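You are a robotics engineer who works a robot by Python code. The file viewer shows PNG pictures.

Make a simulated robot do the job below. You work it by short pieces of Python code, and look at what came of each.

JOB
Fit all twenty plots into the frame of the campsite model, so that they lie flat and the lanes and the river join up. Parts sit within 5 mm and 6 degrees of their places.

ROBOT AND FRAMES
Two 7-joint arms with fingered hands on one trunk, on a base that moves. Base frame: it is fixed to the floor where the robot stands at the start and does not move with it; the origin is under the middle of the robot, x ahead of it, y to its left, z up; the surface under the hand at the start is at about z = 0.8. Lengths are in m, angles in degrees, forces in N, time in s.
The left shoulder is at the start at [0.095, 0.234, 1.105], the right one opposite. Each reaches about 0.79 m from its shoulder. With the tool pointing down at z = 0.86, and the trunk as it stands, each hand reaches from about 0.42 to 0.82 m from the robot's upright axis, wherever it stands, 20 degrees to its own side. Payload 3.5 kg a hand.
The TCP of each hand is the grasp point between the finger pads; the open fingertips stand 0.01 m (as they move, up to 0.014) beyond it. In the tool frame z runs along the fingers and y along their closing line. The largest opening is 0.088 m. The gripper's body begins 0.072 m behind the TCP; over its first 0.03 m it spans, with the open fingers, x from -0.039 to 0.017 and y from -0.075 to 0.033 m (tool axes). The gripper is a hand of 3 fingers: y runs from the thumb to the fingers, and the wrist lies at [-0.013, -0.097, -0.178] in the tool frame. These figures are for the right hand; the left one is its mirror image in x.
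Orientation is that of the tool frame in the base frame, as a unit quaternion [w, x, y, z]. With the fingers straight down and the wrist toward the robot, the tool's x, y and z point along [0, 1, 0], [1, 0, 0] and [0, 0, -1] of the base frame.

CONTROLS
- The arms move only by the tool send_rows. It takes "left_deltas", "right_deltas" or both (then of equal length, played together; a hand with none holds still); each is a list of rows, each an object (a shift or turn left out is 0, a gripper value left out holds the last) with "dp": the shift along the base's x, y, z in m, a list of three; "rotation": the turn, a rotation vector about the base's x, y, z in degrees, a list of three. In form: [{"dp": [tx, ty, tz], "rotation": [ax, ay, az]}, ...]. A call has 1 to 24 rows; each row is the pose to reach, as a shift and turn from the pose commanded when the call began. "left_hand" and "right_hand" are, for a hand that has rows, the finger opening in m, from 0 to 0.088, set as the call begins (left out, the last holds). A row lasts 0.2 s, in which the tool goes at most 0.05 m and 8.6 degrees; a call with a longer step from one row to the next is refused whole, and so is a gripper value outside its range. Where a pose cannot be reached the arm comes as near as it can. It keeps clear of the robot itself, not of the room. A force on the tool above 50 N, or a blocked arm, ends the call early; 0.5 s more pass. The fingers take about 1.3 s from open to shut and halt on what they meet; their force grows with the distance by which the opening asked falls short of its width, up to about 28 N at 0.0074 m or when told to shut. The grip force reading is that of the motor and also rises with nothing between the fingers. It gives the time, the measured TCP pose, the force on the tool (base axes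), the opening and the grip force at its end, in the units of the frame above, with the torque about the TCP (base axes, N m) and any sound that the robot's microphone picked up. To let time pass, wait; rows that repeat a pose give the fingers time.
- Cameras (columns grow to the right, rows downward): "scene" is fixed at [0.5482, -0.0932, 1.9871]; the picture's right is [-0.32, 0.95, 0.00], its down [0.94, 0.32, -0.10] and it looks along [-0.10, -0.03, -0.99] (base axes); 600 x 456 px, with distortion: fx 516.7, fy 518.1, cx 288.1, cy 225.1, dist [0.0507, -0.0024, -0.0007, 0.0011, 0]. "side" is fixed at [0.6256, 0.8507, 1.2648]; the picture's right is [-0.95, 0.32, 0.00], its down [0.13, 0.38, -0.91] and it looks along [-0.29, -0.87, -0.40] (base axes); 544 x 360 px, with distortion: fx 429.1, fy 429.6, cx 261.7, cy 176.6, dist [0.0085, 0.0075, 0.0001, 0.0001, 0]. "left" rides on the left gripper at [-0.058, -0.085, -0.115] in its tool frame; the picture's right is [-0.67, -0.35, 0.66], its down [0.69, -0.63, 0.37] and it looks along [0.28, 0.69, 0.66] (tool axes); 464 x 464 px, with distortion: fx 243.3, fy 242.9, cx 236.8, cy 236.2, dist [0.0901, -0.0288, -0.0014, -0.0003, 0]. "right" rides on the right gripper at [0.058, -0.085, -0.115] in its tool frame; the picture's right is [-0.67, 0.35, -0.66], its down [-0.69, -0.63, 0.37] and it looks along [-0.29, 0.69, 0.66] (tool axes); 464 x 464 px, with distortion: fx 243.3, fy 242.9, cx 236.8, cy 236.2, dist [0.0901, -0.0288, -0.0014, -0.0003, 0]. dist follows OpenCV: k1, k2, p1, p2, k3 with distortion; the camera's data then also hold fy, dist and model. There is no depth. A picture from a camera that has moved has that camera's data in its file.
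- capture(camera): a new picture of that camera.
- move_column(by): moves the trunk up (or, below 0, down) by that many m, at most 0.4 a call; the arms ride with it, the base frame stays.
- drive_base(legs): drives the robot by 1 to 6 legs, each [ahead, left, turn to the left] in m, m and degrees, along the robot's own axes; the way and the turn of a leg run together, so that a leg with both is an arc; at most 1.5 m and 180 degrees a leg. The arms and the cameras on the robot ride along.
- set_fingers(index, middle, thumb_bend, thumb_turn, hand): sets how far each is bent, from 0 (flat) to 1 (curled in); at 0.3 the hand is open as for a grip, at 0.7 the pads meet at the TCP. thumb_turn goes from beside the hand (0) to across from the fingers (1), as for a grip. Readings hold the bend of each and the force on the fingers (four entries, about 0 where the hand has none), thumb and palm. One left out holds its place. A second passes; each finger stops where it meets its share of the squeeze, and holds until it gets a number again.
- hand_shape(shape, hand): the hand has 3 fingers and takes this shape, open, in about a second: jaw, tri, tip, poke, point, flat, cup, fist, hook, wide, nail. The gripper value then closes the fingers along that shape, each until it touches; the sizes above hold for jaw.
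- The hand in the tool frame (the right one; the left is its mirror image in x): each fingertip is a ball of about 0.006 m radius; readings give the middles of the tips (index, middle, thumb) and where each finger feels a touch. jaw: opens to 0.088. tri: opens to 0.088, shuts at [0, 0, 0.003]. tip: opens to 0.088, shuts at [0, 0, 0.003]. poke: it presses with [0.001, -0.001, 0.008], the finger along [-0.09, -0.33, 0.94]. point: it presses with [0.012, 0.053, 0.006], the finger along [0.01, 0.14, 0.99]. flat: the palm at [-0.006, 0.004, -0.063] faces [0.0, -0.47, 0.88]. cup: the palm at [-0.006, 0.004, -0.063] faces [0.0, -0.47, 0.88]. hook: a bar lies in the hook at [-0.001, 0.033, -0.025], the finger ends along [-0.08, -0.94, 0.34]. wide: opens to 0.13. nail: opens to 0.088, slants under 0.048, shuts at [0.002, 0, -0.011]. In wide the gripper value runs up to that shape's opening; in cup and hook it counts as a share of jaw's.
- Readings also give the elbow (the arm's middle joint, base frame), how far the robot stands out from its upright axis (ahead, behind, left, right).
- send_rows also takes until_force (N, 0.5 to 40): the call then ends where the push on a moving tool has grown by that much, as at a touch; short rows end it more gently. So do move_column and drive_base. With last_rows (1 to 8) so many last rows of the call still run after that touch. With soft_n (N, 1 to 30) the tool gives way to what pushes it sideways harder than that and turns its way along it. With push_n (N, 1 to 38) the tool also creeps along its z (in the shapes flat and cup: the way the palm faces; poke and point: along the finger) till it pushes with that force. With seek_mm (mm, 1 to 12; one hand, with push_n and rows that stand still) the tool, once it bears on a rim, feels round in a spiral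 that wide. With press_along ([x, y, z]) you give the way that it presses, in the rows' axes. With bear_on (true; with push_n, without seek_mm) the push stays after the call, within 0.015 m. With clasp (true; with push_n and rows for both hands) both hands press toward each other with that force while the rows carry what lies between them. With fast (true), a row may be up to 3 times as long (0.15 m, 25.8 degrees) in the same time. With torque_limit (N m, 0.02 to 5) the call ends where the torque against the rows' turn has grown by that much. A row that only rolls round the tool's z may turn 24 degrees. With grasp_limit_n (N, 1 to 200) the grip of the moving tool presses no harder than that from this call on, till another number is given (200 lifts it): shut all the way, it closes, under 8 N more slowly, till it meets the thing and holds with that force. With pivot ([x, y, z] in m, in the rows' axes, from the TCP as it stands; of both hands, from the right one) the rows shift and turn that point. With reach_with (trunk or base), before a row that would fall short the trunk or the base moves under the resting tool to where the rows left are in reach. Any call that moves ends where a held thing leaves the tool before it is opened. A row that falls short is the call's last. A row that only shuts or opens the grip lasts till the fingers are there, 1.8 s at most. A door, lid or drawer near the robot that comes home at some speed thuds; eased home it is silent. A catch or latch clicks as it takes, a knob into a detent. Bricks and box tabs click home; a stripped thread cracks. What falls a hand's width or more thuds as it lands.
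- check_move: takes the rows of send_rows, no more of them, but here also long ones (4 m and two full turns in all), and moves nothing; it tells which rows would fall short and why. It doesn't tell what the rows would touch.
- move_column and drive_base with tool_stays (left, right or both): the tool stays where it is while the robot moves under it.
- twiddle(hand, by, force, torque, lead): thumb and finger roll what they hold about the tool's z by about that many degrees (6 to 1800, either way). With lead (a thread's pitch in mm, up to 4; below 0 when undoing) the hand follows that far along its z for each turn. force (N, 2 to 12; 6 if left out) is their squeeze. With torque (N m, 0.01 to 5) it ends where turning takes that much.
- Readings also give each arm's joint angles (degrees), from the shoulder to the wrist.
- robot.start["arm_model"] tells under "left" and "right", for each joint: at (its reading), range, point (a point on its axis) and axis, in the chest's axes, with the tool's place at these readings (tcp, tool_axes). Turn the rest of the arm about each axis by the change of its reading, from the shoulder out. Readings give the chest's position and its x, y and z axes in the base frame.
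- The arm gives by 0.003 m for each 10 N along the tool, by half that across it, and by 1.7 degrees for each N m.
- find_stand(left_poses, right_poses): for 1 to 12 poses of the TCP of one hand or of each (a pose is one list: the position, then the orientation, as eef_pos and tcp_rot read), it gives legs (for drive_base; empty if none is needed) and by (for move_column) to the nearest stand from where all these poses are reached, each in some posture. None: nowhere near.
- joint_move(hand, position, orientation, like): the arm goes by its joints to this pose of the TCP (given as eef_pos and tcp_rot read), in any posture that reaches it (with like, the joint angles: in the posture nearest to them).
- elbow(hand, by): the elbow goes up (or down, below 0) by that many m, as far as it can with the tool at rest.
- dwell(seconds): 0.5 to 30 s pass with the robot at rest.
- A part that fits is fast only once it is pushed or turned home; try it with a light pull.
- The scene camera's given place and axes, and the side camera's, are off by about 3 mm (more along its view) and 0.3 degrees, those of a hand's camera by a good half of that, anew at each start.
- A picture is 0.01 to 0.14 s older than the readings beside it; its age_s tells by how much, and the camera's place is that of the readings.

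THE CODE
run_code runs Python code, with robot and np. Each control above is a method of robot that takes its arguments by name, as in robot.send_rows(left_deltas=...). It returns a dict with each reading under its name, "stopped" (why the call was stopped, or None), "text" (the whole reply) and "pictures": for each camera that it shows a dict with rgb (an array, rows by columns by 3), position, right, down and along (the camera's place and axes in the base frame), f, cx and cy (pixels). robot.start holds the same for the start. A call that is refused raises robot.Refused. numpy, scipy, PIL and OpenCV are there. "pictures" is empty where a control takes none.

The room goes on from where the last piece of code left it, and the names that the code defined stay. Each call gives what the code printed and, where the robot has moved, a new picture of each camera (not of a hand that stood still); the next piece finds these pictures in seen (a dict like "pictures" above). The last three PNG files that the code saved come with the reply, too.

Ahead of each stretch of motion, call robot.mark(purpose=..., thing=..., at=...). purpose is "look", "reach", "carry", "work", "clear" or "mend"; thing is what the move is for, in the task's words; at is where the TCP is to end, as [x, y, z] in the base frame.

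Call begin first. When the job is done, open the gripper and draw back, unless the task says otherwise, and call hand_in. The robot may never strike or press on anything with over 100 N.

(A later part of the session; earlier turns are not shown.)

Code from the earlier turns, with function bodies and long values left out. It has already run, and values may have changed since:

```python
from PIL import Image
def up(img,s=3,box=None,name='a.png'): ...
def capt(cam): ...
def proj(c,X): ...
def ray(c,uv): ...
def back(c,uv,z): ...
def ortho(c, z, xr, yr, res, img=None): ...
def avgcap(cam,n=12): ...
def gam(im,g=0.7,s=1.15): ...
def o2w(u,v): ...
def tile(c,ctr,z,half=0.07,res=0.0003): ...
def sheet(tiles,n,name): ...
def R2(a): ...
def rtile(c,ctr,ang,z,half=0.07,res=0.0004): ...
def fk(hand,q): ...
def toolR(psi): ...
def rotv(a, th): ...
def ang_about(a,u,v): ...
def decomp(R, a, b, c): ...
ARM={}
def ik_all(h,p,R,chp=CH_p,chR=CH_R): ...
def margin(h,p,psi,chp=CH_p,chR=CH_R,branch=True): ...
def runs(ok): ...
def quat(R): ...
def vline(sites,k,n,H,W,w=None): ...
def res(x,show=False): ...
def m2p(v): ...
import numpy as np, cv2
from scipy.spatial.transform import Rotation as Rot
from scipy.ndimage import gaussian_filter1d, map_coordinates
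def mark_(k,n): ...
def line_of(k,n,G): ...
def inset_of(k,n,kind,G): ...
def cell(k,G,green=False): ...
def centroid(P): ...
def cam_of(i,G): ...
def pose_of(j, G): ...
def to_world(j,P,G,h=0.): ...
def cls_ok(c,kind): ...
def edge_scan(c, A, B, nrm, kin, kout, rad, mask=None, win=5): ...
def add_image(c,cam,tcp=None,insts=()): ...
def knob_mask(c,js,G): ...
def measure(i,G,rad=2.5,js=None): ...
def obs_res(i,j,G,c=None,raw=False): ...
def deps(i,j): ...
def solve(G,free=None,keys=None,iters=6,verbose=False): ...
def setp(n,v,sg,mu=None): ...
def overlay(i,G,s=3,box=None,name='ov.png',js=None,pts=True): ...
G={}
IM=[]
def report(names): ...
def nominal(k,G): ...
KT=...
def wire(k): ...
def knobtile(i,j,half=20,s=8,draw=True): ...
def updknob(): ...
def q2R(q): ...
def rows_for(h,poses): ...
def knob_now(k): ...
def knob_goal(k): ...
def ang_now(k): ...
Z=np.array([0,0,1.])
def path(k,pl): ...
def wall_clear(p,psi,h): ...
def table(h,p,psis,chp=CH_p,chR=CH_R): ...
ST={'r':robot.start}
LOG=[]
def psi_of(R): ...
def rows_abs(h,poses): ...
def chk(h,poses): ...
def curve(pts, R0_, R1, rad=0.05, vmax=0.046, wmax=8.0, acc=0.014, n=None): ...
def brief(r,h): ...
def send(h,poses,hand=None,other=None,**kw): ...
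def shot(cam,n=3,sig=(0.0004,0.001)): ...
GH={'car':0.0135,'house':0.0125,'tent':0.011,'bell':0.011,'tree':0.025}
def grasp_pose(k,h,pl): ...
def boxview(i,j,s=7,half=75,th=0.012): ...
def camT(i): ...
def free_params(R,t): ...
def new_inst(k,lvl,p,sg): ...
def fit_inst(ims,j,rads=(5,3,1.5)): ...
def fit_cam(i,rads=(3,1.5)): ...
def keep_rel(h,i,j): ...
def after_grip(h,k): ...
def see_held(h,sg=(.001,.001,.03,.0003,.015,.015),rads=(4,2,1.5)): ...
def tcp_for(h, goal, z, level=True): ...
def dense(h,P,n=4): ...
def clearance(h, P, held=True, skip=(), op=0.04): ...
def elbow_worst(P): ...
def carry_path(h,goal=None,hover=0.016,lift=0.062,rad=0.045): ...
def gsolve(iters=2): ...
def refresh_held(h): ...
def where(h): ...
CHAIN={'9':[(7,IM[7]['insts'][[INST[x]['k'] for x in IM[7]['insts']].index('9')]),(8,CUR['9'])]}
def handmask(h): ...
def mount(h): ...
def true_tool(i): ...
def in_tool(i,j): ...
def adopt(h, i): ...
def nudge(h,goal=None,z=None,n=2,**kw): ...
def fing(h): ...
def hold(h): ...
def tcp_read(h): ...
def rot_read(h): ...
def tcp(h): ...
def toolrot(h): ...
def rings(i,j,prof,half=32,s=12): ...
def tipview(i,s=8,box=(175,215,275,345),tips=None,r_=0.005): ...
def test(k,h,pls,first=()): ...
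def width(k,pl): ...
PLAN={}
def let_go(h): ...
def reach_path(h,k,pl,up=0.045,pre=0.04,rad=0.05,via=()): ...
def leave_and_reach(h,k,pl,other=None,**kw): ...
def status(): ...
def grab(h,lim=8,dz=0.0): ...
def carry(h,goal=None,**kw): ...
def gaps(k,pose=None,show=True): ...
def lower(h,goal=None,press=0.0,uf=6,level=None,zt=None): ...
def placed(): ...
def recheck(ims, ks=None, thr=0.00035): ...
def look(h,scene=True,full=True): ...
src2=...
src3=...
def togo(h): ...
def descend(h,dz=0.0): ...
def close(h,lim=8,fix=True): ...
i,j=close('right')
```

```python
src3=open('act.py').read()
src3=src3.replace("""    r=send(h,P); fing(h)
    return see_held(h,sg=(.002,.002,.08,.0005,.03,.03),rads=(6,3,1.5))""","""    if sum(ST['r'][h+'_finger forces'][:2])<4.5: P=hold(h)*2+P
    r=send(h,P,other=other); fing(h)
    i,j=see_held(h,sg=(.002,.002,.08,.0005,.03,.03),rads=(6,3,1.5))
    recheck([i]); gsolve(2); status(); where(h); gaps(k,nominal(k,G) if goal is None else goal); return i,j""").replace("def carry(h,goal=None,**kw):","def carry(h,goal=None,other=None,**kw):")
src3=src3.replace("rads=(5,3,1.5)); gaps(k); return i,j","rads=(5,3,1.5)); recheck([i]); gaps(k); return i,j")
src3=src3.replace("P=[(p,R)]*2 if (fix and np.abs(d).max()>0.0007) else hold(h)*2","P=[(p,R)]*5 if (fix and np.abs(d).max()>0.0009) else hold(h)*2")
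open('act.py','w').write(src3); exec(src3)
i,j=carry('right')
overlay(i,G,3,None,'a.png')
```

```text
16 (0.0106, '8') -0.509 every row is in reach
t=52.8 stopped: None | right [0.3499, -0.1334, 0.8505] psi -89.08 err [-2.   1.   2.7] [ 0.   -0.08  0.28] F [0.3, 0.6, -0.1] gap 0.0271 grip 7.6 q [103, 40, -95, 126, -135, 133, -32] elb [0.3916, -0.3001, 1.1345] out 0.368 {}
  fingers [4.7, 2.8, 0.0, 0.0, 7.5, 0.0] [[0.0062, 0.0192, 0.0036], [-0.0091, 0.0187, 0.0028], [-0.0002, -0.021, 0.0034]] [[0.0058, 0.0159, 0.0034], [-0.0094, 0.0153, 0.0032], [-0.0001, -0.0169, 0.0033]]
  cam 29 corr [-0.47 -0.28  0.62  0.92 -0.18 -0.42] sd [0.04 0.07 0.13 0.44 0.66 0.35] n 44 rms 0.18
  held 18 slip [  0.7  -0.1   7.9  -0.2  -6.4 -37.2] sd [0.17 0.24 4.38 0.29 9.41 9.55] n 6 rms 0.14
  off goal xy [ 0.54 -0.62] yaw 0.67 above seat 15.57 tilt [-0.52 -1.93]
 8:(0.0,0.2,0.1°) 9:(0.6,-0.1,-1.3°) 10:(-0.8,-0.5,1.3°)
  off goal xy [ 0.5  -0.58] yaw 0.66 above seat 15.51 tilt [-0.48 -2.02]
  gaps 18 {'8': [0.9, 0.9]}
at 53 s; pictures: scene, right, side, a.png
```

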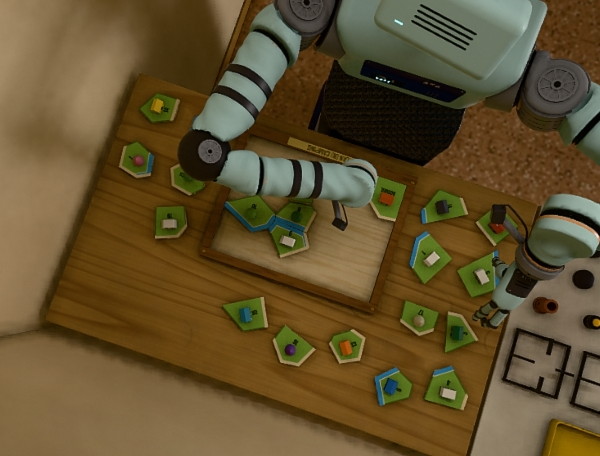

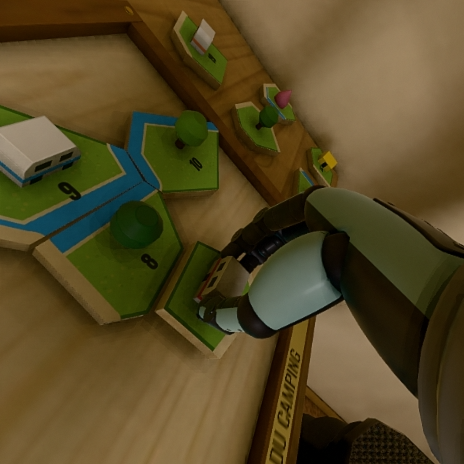

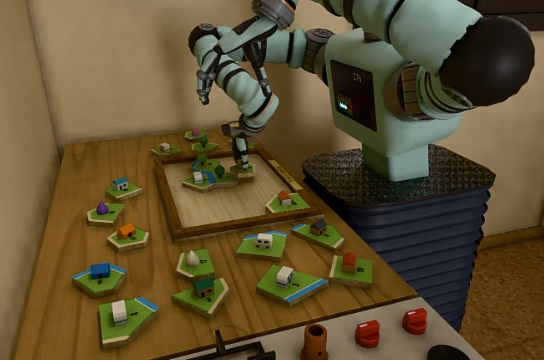

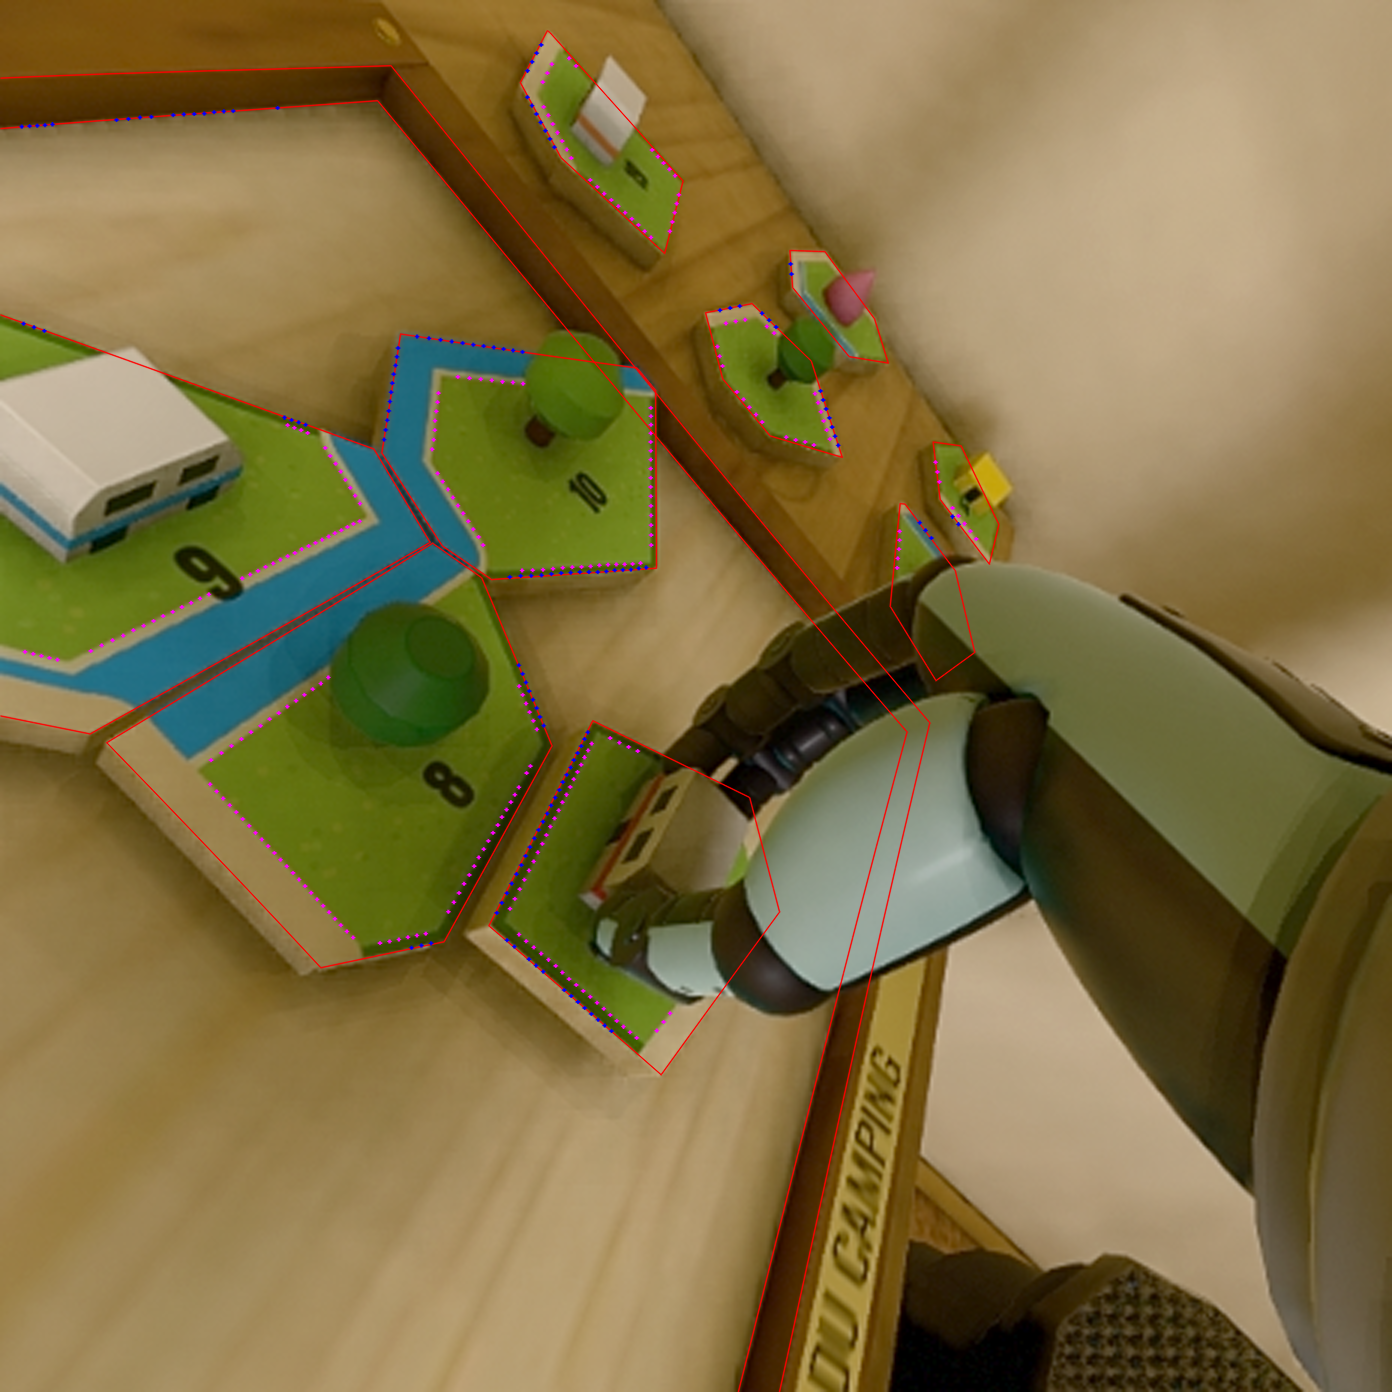

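```python
src3=open('act.py').read().replace("level=np.degrees(np.hypot(*q[4:]))>1.8","level=np.degrees(np.hypot(*q[4:]))>1.3"); open('act.py','w').write(src3); exec(src3)
i,j=lower('right')
overlay(i,G,4,(0,150,330,420),'a.png')
test('7','right',(-110,-100)); test('12','right',(-110,-90)); test('19','right',(-90,)); test('16','right',(-25,-15)); test('2','right',(-90,)); test('14','right',(0,))
```

```text
t=54.2 stopped: None | right [0.3494, -0.1334, 0.8348] psi -90.12 err [-2.4  0.7  2.8] [ 0.06 -0.15 -0.09] F [-0.6, 0.5, -1.2] gap 0.0272 grip 7.7 q [101, 40, -95, 124, -134, 131, -32] elb [0.3901, -0.301, 1.1199] out 0.37 {}
  fingers [4.5, 2.6, 0.0, 0.0, 7.2, 0.1] [[0.0056, 0.0187, 0.0031], [-0.0091, 0.0187, 0.0028], [0.0008, -0.021, 0.0027]] [[0.0057, 0.0146, 0.0035], [-0.0096, 0.0153, 0.0039], [0.0008, -0.017, 0.0035]]
  cam 30 corr [ 0.81  0.46 -0.47  1.65  1.04 -0.59] sd [0.04 0.07 0.13 0.42 0.64 0.38] n 40 rms 0.11
  held 18 slip [-0.1 -0.1 -2.3 -0.3  0.8 -7.8] sd [0.18 0.22 4.42 0.27 8.5  9.52] n 7 rms 0.14
  off goal xy [ 0.34 -0.07] yaw -0.35 above seat 0.23 tilt [ 0.2  -0.54]
  gaps 18 {'8': [0.4, 0.7]}
7 right -110 pick psi -24 wall 0.052 m 25 42 [ 111   23 -105   91 -109  118  -27] -0.606 right hand would fall short: row 2 (row 2: joint 3, 4 at its end (1 is at the shoulder); short by 0.226 m and 39.0 degrees; another posture of the arm reaches the last po
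7 right -100 pick psi -14 wall 0.035 m 27 42 [ 112   23 -105   94 -114  118  -32] -0.605 right hand would fall short: row 2 (row 2: joint 3, 4 at its end (1 is at the shoulder); short by 0.243 m and 48.0 degrees; another posture of the arm reaches the last po
12 right -110 pick psi -21 wall 0.173 m 5 38 [ 112   15  -98   93 -108  122  -17] -0.609 right hand would fall short: row 2, 3, 4, 5 (row 2: joint 4 at its end (1 is at the shoulder); short by 0.147 m and 39.0 degrees; another posture of the arm reaches the l
12 right -90 pick psi -1 wall 0.140 m 9 38 [ 113   15  -98   99 -118  124  -30] -0.608 right hand would fall short: row 2, 3, 4, 5 (row 2: joint 4 at its end (1 is at the shoulder); short by 0.168 m and 58.0 degrees; another posture of the arm reaches the l
19 right -90 pick psi -69 wall 0.151 m 23 4 [ 100   47 -102  140 -136  126  -19] -0.566 every row is in reach
16 right -25 pick psi -44 wall 0.072 m 23 8 [ 129   12 -109  136 -136   99  -34] -0.315 every row is in reach
16 right -15 pick psi -34 wall 0.069 m 36 4 [ 132   12 -112  140 -141   95  -36] -0.331 every row is in reach
2 right -90 pick psi -16 wall 0.174 m -99 40 [ 111   17 -106   75 -122  120  -55] -0.28 right hand would fall short: row 2, 3, 4, 5 (row 2: joint 4 at its end (1 is at the shoulder); short by 0.189 m and 56.0 degrees; another posture of the arm reaches the l
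14 right 0 pick psi -89 wall 0.029 m 7 -99 None -0.599 right hand would fall short: row 2, 3, 4, 5, 6 (row 2: joint 4 at its end (1 is at the shoulder); short by 0.265 m and 1.0 degrees; another posture of the arm reaches the
at 54 s; pictures: scene, right, side, a.png
```

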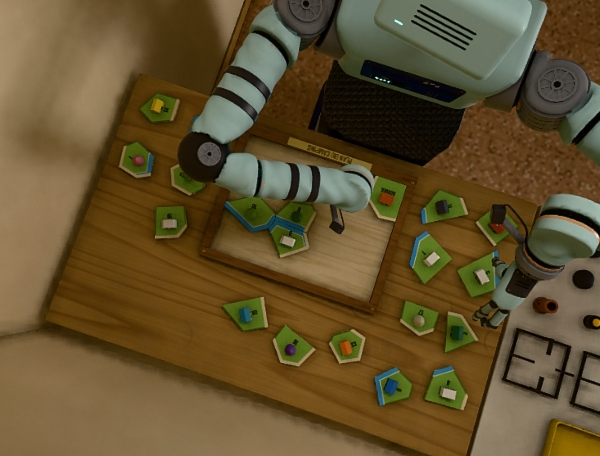

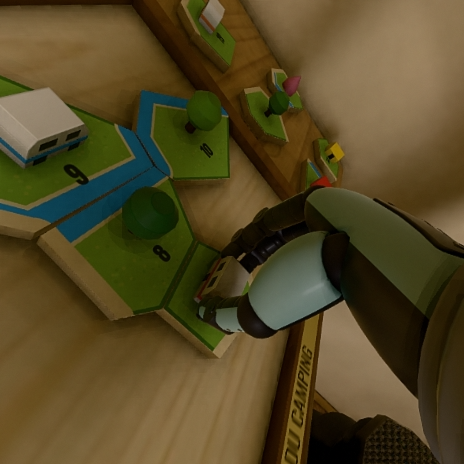

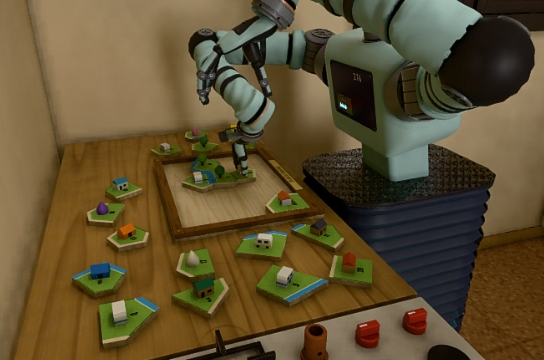

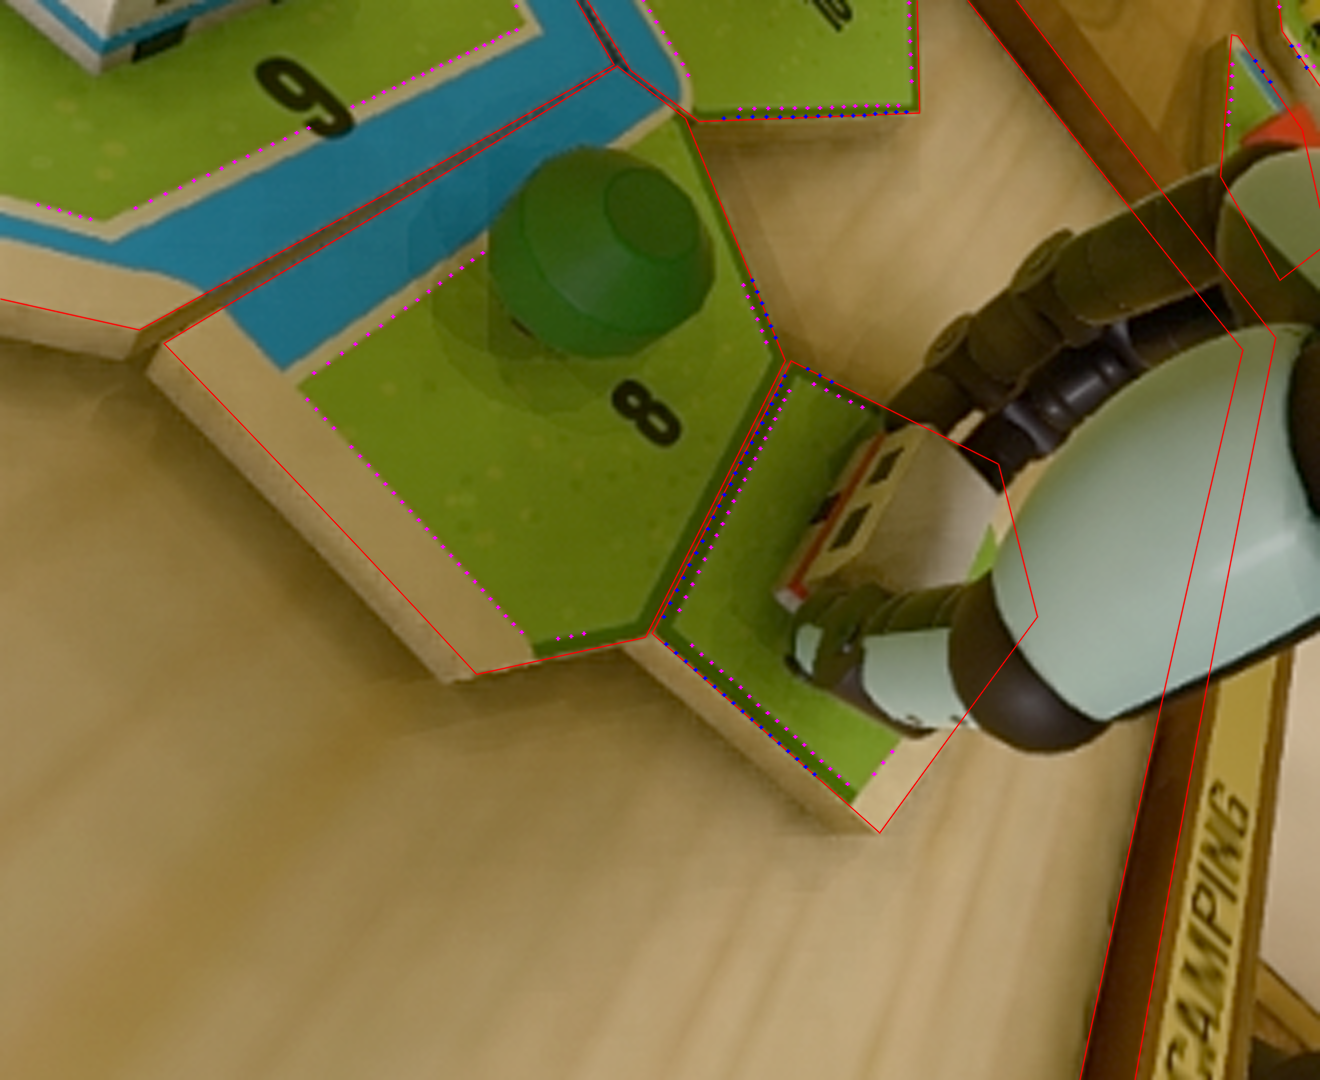

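```python
GH['bell']=0.0098; GH['tent']=0.0098
r=leave_and_reach('right','16',-22,pre=0.028)
ims=look('right'); togo('right')
d=descend('right'); fing('right')
overlay(len(IM)-1,G,5,(100,200,300,420),'a.png')
```

```text
13 every row is in reach (0.018, '8') -0.399
t=59.4 stopped: None | right [0.6941, -0.0447, 0.8508] psi -40.97 err [-0.7 -0.5  1.7] [-0.04  0.11  0.01] F [0.6, -0.4, 0.4] gap 0.0417 grip 0.1 q [105, 13, -100, 39, -132, 89, -110] elb [0.3875, -0.1655, 1.0999] out 0.304 {}
  cam 31 corr [ 0.11  0.73 -0.25  0.25  0.17 -0.58] sd [0.07 0.04 0.11 0.84 1.21 0.51] n 19 rms 0.21
 8:(0.0,0.1,0.1°) 9:(0.7,-0.2,-1.3°) 10:(-0.8,-0.5,1.3°) 18:(0.4,-1.2,-0.5°)
  to go (tool axes, mm) [-0.7 -1.4 26.8] turn [ 0.3 -0.1 -0. ]
t=60.6 stopped: None | right [0.6926, -0.044, 0.8247] psi -41.07 err [-0.7 -0.2  2.4] [ 0.09 -0.09 -0.09] F [-0.2, -0.9, 0.8] gap 0.0417 grip 0.1 q [102, 12, -100, 38, -133, 86, -108] elb [0.3913, -0.164, 1.0825] out 0.305 {}
  cam 33 corr [ 0.11 -0.59 -0.88  1.08 -0.68  0.57] sd [0.04 0.03 0.11 0.98 1.23 0.51] n 15 rms 0.22
  to go (tool axes, mm) [0.5 0.1 0.5] turn [-0.3  0.   0. ]
  fingers [0.1, 0.0, 0.0, 0.0, 0.0, 0.0] [[0.0054, 0.0262, 0.0029], [-0.0092, 0.027, 0.0032], [0.0011, -0.0281, 0.0037]] None
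at 61 s; pictures: scene, right, side, a.png
```

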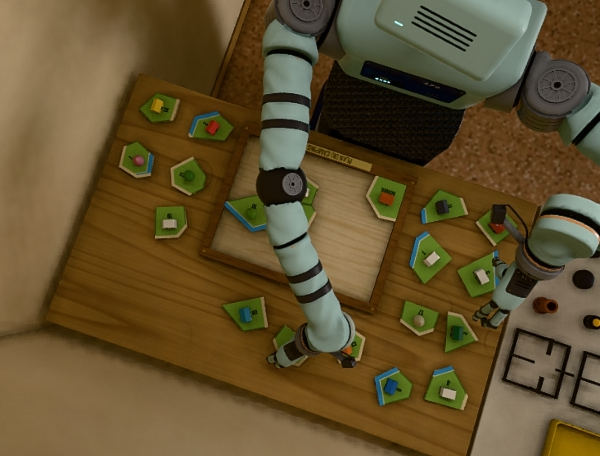

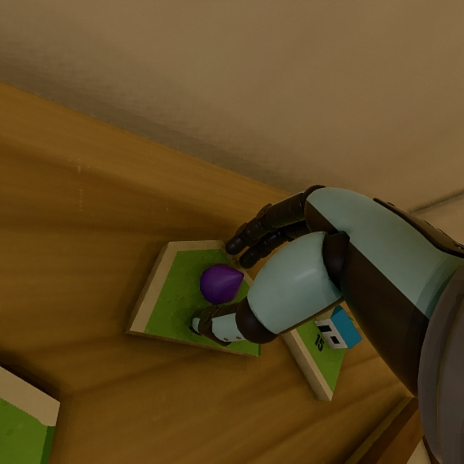

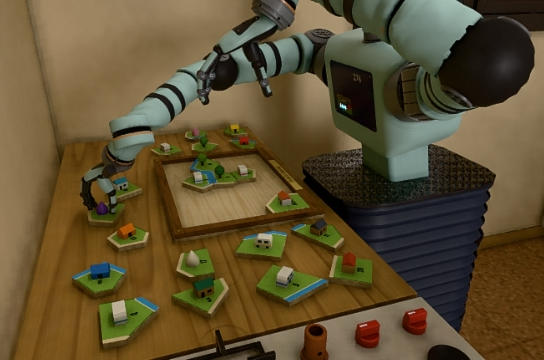

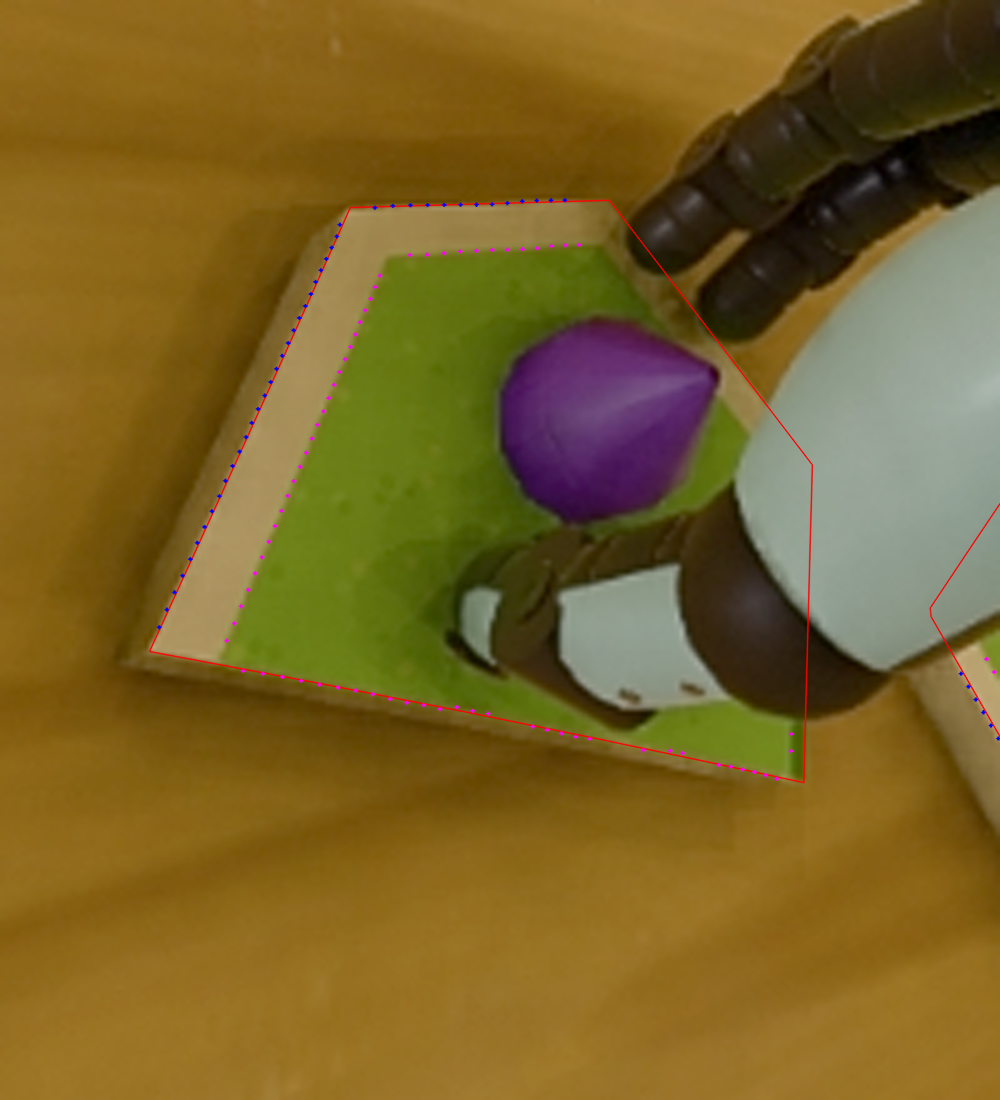

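```python
i,j=close('right')
overlay(i,G,5,(100,200,300,420),'a.png')
P=carry_path('right'); print(len(P),clearance('right',P,op=0.024),chk('right',P+[(P[-1][0]-Z*0.016,P[-1][1])]))
```

```text
t=62.4 stopped: None | right [0.6925, -0.0441, 0.825] psi -41.07 err [-0.8 -0.3  2.7] [-0.16  0.18 -0.09] F [0.0, 0.9, -0.1] gap 0.0167 grip 8.1 q [102, 12, -100, 38, -133, 86, -108] elb [0.3873, -0.1623, 1.0814] out 0.305 {}
  fingers [5.6, 3.1, 0.1, 0.1, 8.2, 0.0] [[0.0047, 0.0161, 0.0038], [-0.0088, 0.0146, 0.0032], [0.0009, -0.0161, 0.0033]] [[0.0047, 0.0123, 0.0045], [-0.0072, 0.011, 0.0027], [-0.0004, -0.0123, 0.0033]]
  cam 34 corr [ 0.21  0.26  0.53  0.78 -0.18  0.74] sd [0.07 0.05 0.18 1.15 1.3  0.59] n 9 rms 0.18
  held 16 moved [ 0.6 -1.2] turn 1.24 dz -0.14 tilt [-0.16  0.06] sd [0.06 0.16 2.7  0.2  6.06 6.21] n 4 rms 0.13 knob in tool [-1.6  0.3 10.8]
15 (0.0292, 'A') every row is in reach
at 62 s; pictures: scene, right, side, a.png
```

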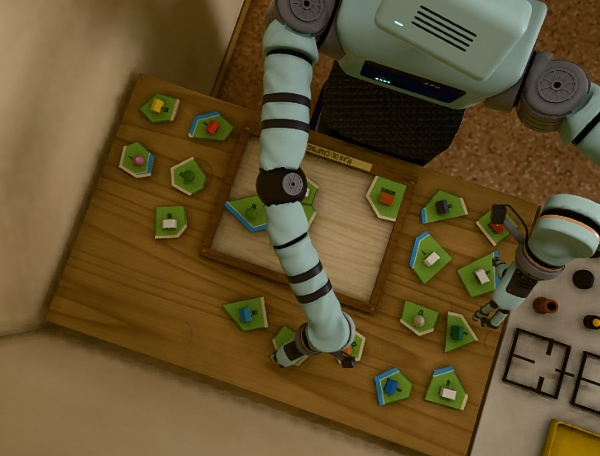

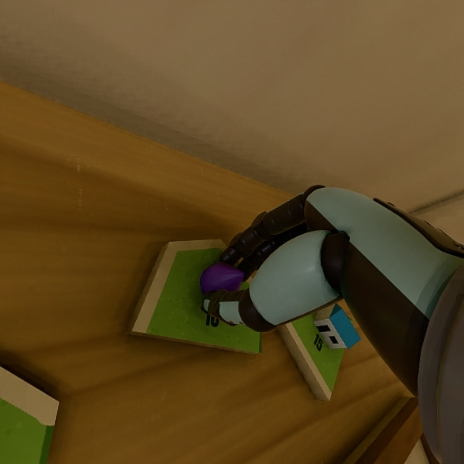

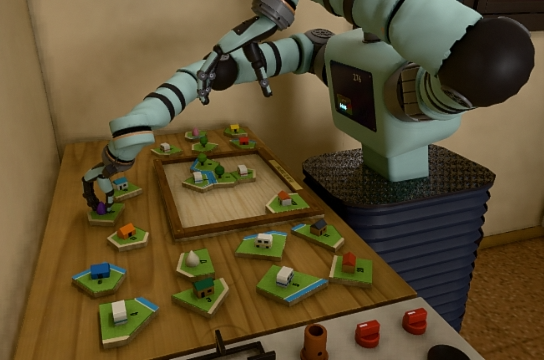

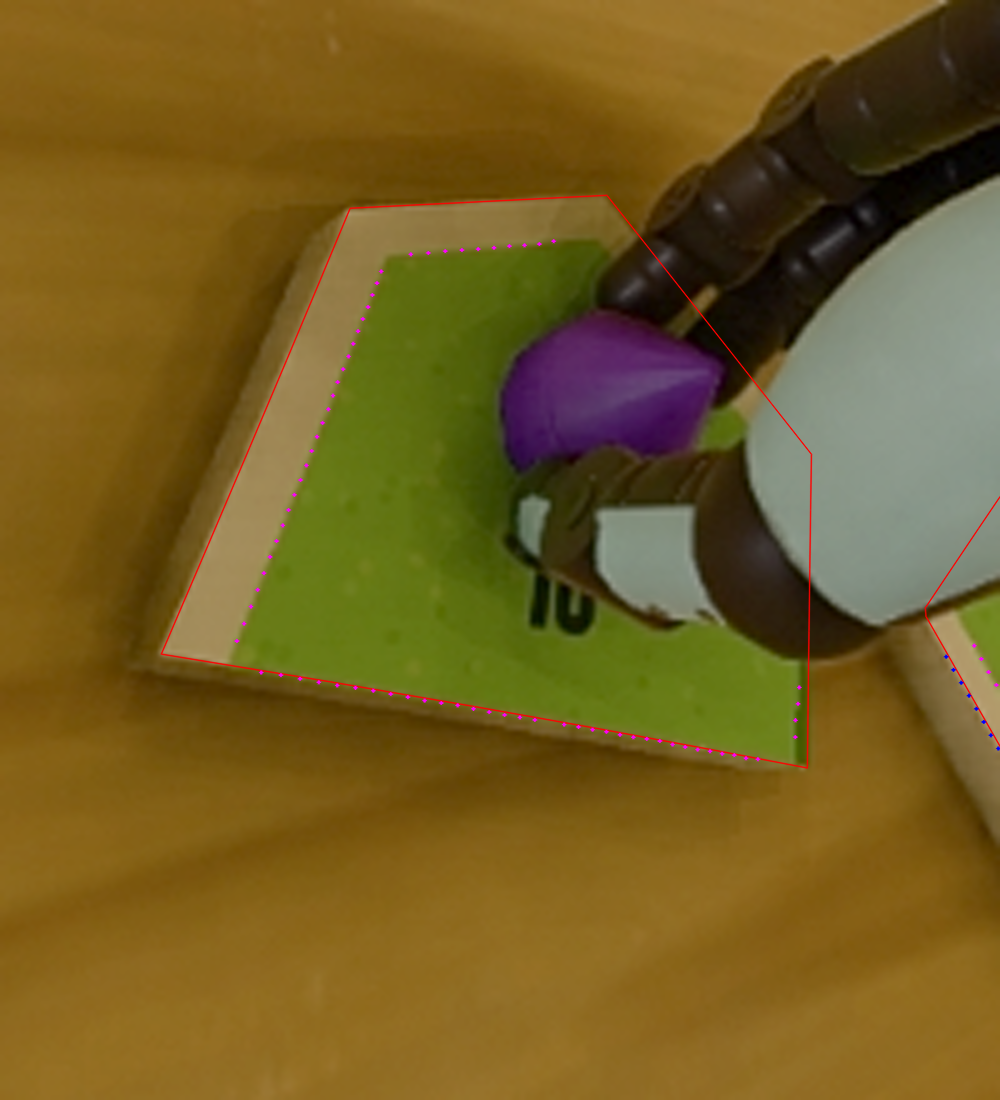

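```python
i,j=carry('right')
report(['g','gw','H','W','F']); print((G['pA_0']-nominal('A',G))*1000)
overlay(i,G,3,None,'a.png')
```

```text
15 (0.0292, 'A') -0.358 every row is in reach
t=66.5 stopped: None | right [0.2923, -0.0272, 0.8475] psi -23.26 err [-1.5  0.3  1.2] [-0.16 -0.12 -0.08] F [0.2, -0.5, -1.1] gap 0.0166 grip 7.9 q [119, 16, -102, 138, -147, 116, -48] elb [0.3754, -0.1615, 1.1855] out 0.303 {}
  fingers [5.6, 3.1, 0.0, 0.0, 8.0, 0.1] [[0.0047, 0.0161, 0.0038], [-0.0088, 0.0146, 0.0032], [0.0009, -0.0161, 0.0033]] [[0.0031, 0.012, 0.004], [-0.0068, 0.0115, 0.0031], [-0.0015, -0.0119, 0.0026]]
  cam 35 corr [-0.62 -0.27  0.41 -0.68 -0.65 -1.05] sd [0.07 0.06 0.12 0.53 0.47 0.49] n 19 rms 0.14
  held 16 slip [  0.   -0.1  30.3  -0.1 -24.5   6.1] sd [ 0.11  0.2   2.61  0.25  6.67 11.51] n 4 rms 0.02
  off goal xy [-0.31 -0.17] yaw 1.65 above seat 15.27 tilt [-1.67  0.15]
 8:(0.1,0.1,0.1°) 9:(0.7,-0.2,-1.3°) 10:(-0.7,-0.5,1.3°) 18:(0.4,-1.3,-0.5°)
  off goal xy [-0.27 -0.06] yaw 1.70 above seat 15.43 tilt [-1.57  0.17]
  gaps 16 {'B': [0.6, 0.6], 'A': [0.6, 0.7]}
g [0.93] +- [0.1]
gw [0.57] +- [0.14]
H [280.89] +- [0.32]
W [380.75] +- [0.39]
F [396.51 -99.72   0.77] +- [0.3  0.29 0.83]
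[ 0.1031465  -0.30607613  0.71088946]
at 67 s; pictures: scene, right, side, a.png
```

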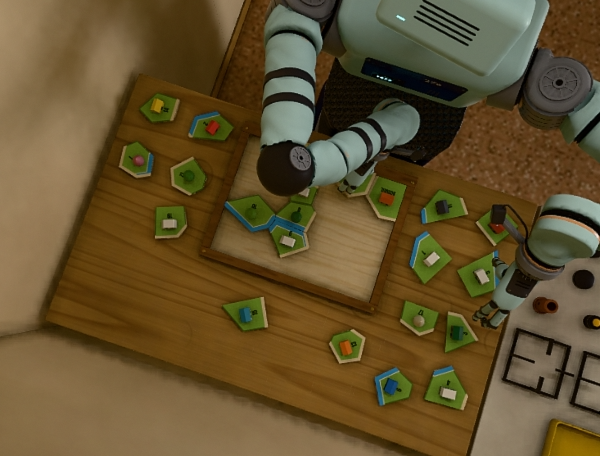

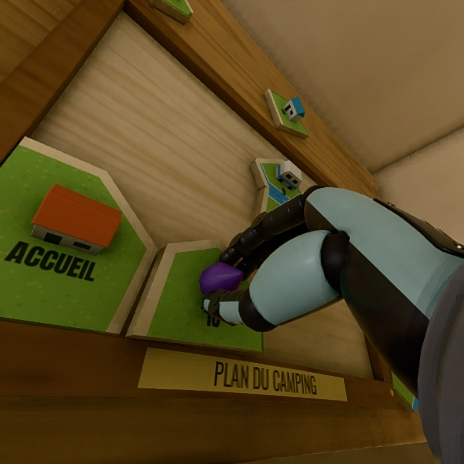

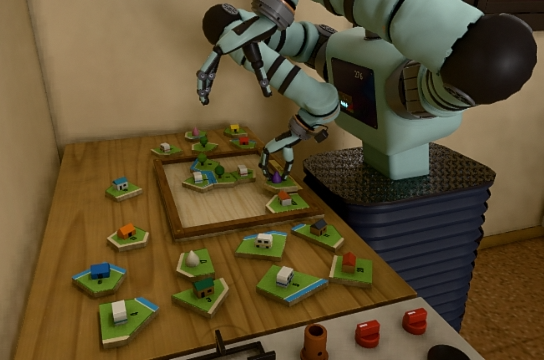

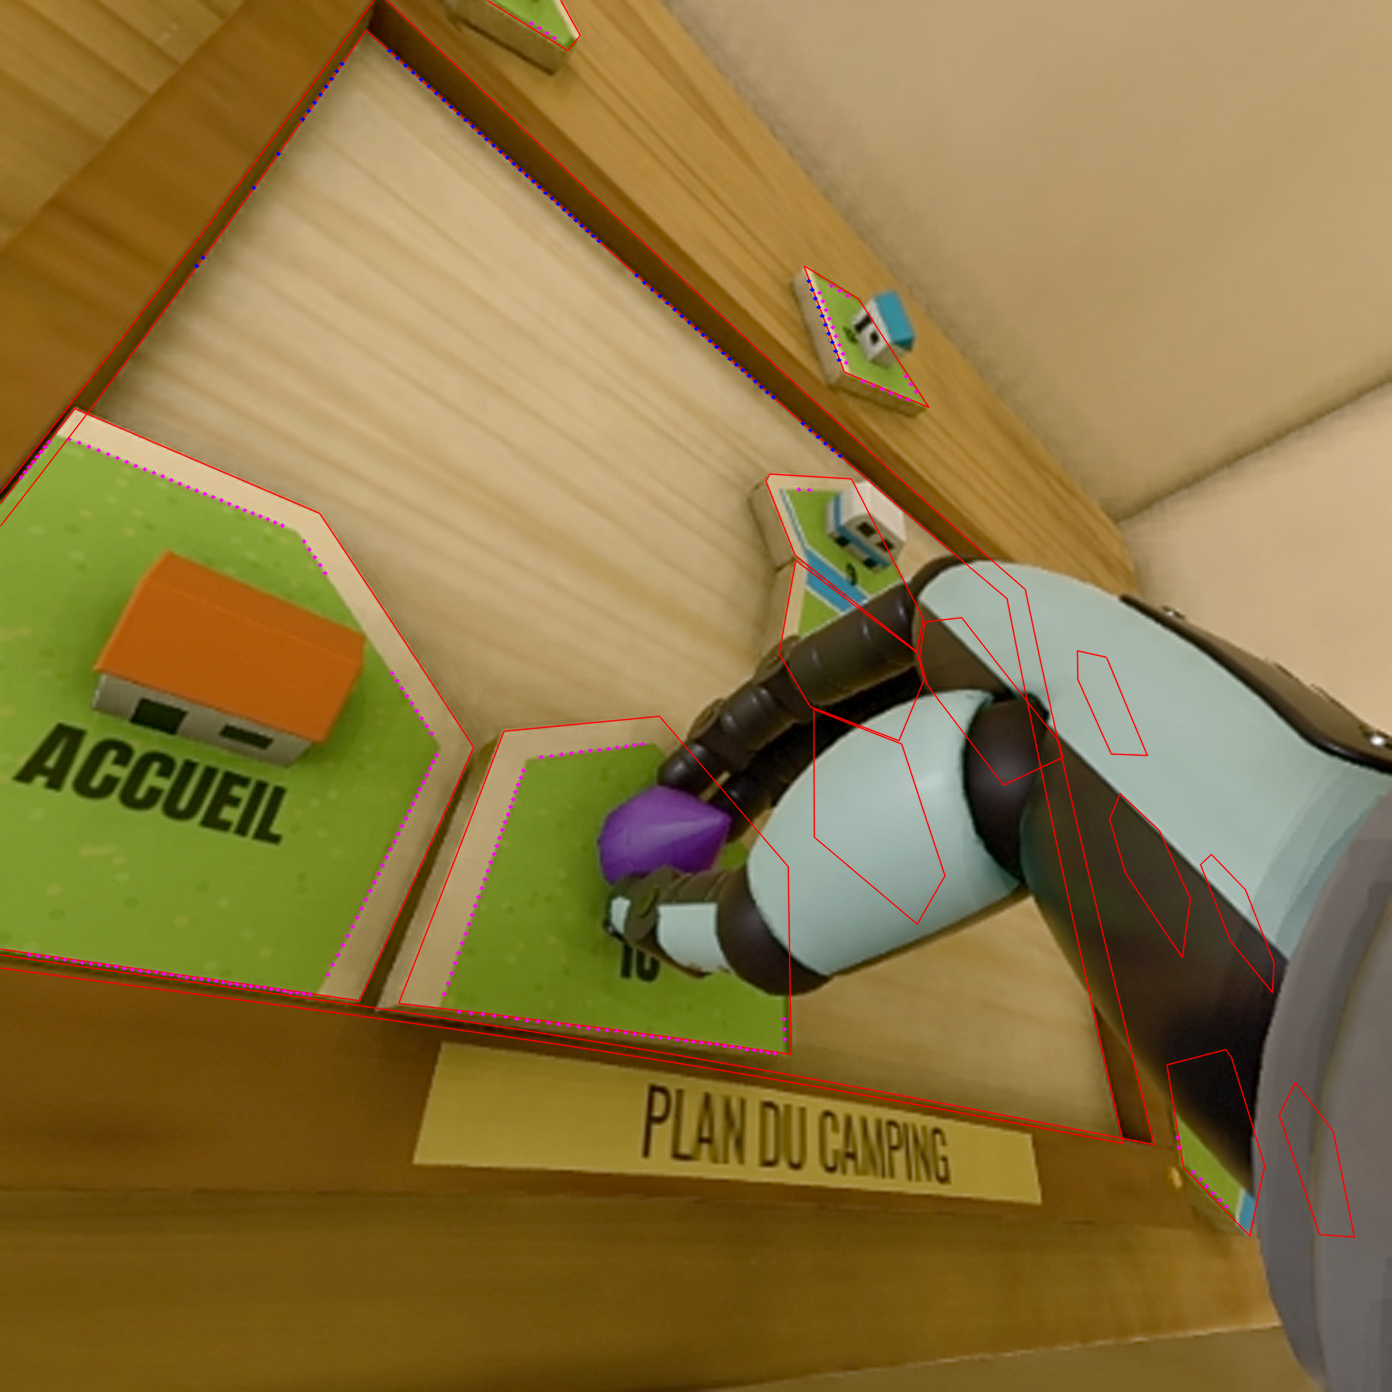

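```python
i,j=lower('right')
overlay(i,G,4,(0,150,330,420),'a.png')
def test2(k,h,pls,first=()):
    for pl in pls:
        p,R=grasp_pose(k,h,pl); g_=knob_goal(k)+Z*GH[KT[k]]; Rg=toolR(pl); chp,chR=np.array(ST['r']['chest position']),np.array(ST['r']['chest axes']).T
        P=list(first)+[(p+Z*0.06,R),(p,R),(p+Z*0.07,R),(g_+Z*0.06,Rg),(g_,Rg)]
        d=[np.linalg.norm(a+b@np.array([0.013 if h=='left' else -0.013,-0.097,-0.178])-(chp+chR@ARM[h]['S'])) for a,b in((p,R),(g_,Rg))]
        print(k,h,pl,'pick psi %.0f'%psi_of(R),'wrist dist',np.round(d,3),chk(h,P)[:260])
test2('3','left',(0,)); test2('6','left',(0,)); test2('4','left',(0,))
```

```text
t=68.0 stopped: stopped in row 5 (right hand): the force on the tool changed by as much as was asked; the commanded pose now lies on the row's line, as far along as the tool got | right [0.2926, -0.0287, 0.8381] psi -25.00 err [0. 0. 0.] [0. 0. 0.] F [-1.0, -0.7, -0.1] gap 0.0169 grip 7.4 q [117, 16, -104, 137, -149, 116, -45] elb [0.381, -0.1601, 1.1737] out 0.303 {}
  fingers [6.0, 2.2, 0.0, 0.0, 7.9, 0.0] [[0.0048, 0.0145, 0.004], [-0.0103, 0.014, 0.0031], [0.0009, -0.0161, 0.0033]] [[0.0043, 0.0115, 0.0032], [-0.0081, 0.0106, 0.0036], [-0.0015, -0.0125, 0.0034]]
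  cam 36 corr [ 0.38 -0.87  0.91  1.15 -0.57 -1.69] sd [0.06 0.06 0.14 0.81 0.65 0.47] n 18 rms 0.09
  held 16 slip [ -0.1  -0.1  -0.8   0.3  11.8 -14.9] sd [ 0.1   0.19  2.54  0.25  6.68 11.33] n 4 rms 0.02
  off goal xy [-0.74  0.18] yaw -0.13 above seat 5.22 tilt [ 0.85 -0.77]
  gaps 16 {'B': [-0.3, -0.1], 'A': [0.5, 0.6]}
3 left 0 pick psi -78 wrist dist [0.47 0.46] every row is in reach
6 left 0 pick psi -95 wrist dist [0.629 0.342] left hand would fall short: row 1, 2, 3 (row 1: the arm is stretched; short by 0.025 m and 7.0 degrees; another posture of the arm reaches the last pose; with reach_with the robot looks for a place from which the rows are in reach)
4 left 0 pick psi 4 wrist dist [0.493 0.518] left hand would fall short: row 4 (row 4: the arm would meet the other arm; short by 0.033 m and 0.0 degrees; another posture of the arm reaches the last pose; with reach_with the robot looks for a place from which the rows are in reach)
at 68 s; pictures: scene, right, side, a.png
```

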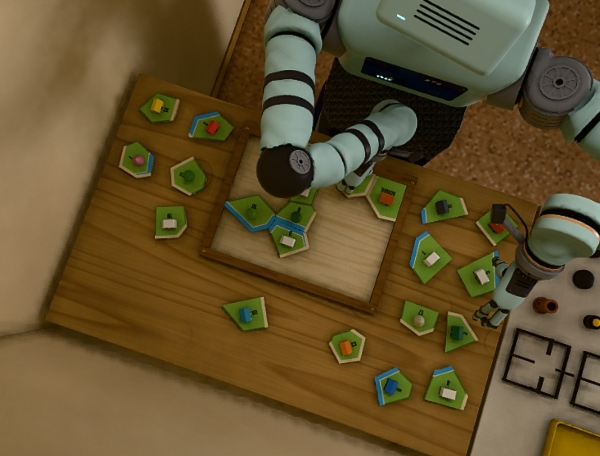

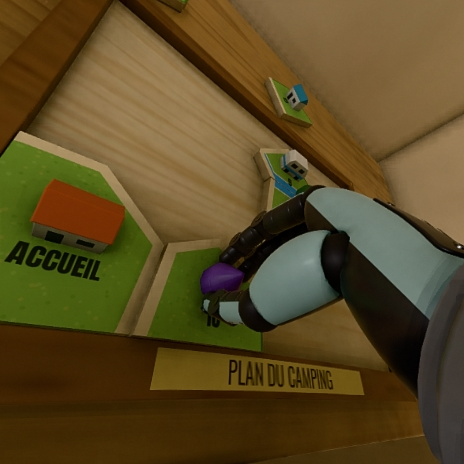

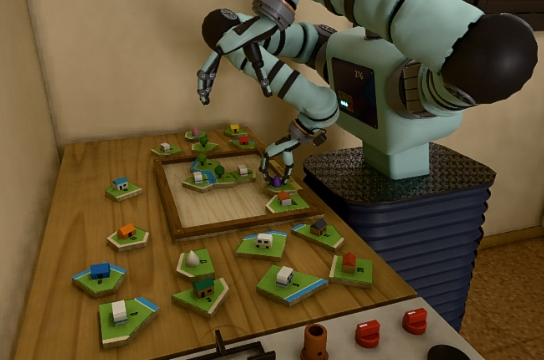

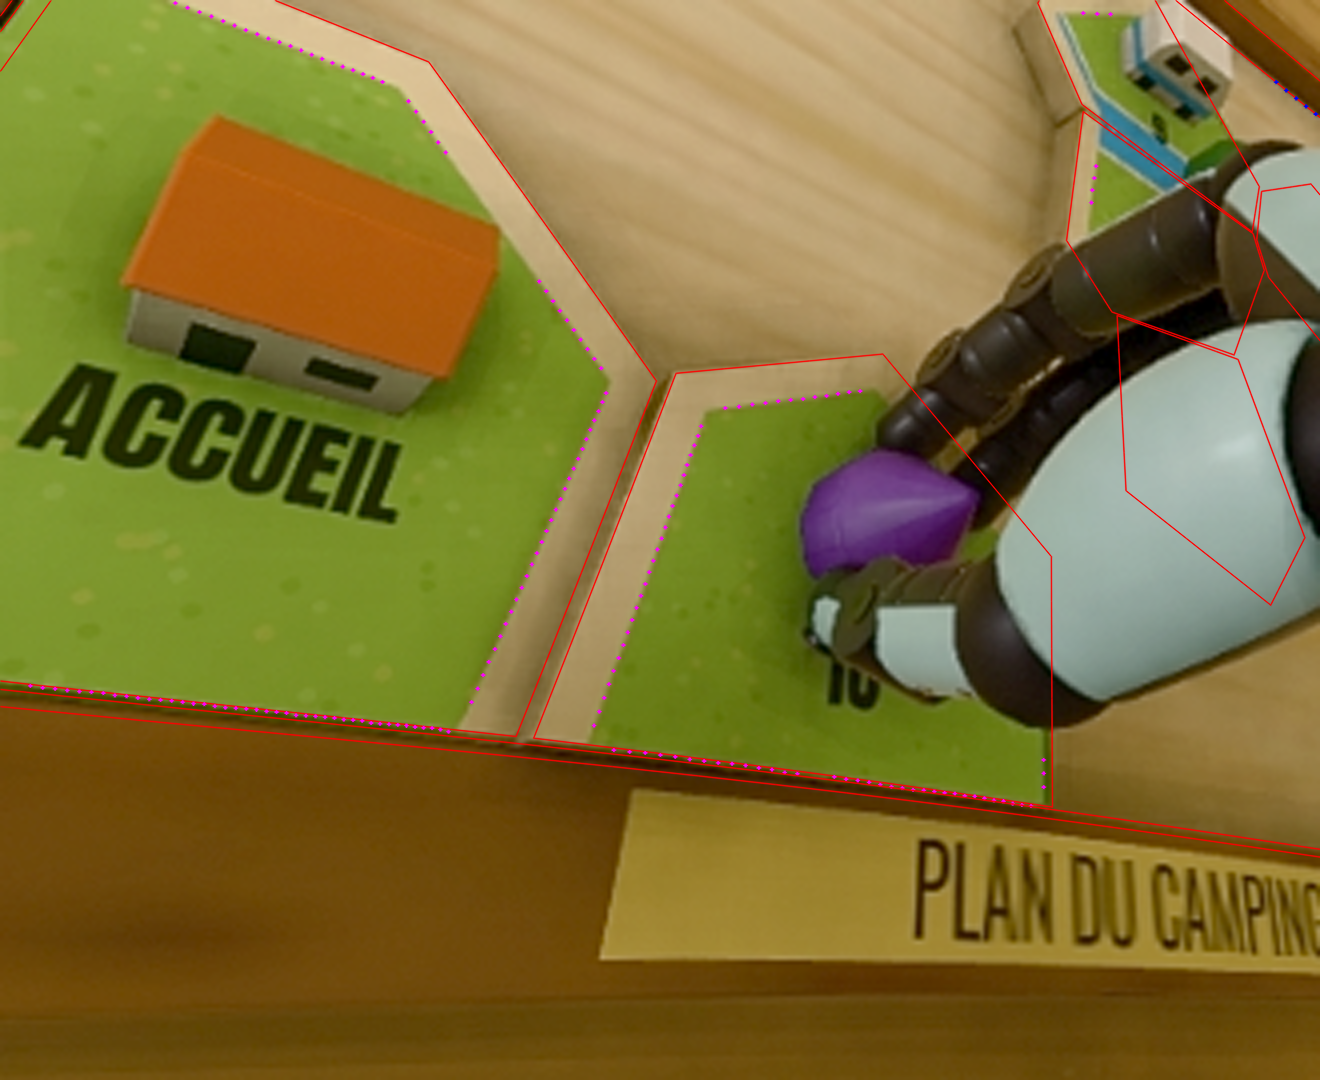

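```python
print(LOG[-1]['text'][:400])
a=cv2.resize(gam(IM[36]['rgb'],0.4)[290:380,20:290],None,fx=7,fy=7,interpolation=cv2.INTER_CUBIC)
b=cv2.resize(gam(IM[35]['rgb'],0.4)[290:380,20:290],None,fx=7,fy=7,interpolation=cv2.INTER_CUBIC)
Image.fromarray(np.vstack([b,a])).save('a.png')
up(gam(capt('side')['rgb'],0.5),8,(230,90,380,220),'b.png')
# brightness across the front gap, beside the reception piece
c=cam_of(35,G); f=G['F']
for ym in(0.175,0.15,0.125):
    xs=-G['H'][0]/2+np.arange(0.003,-0.005,-0.0004); X=np.stack([xs,np.full_like(xs,ym)],1)@R2(np.degrees(f[2])).T+f[:2]
    u=proj(c,np.c_[X,np.full(len(xs),G['zr'][0])]); print(ym,[int(map_coordinates(c['rgb'][...,1].astype(float),[[v],[w]],order=1)[0]) for w,v in u])
print(np.round(np.arange(3,-5,-0.4),1)); report(['zr','zp'])
```

```text
clock: 68.0
left_eef_pos: [0.4548, 0.2229, 1.1132]
left_tcp_rot: [0.001, 0.706, 0.708, -0.002]
left_force: [-0.7, -0.3, -0.1]
left_moment: [0.01, -0.02, 0.0]
left_finger_gap: 0.088
left_grasp_force: 0.1
left_shape: jaw
left_bend: [0.3, 0.3, 0.3, 0.97]
left_finger forces: [0.0, 0.0, 0.1, 0.0, 0.0, 0.0]
left_fingertips: [[-0.0055, 0.0493, 0.0014], [0.0093, 0.0498, 0.0028], [0.0, -0.0501, 0.0014]]
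le
0.175 [0, 0, 0, 0, 0, 0, 0, 0, 0, 0, 0, 0, 0, 0, 0, 0, 0, 0, 0, 0]
0.15 [94, 93, 94, 94, 93, 95, 66, 39, 33, 27, 32, 36, 37, 38, 38, 37, 36, 36, 35, 35]
0.125 [83, 82, 82, 82, 81, 79, 63, 45, 33, 20, 28, 34, 35, 35, 34, 34, 34, 33, 33, 33]
[ 3.   2.6  2.2  1.8  1.4  1.   0.6  0.2 -0.2 -0.6 -1.  -1.4 -1.8 -2.2
 -2.6 -3.  -3.4 -3.8 -4.2 -4.6]
zr [821.75] +- [1.31]
zp [822.13] +- [1.29]
at 68 s; pictures: a.png, b.png
```

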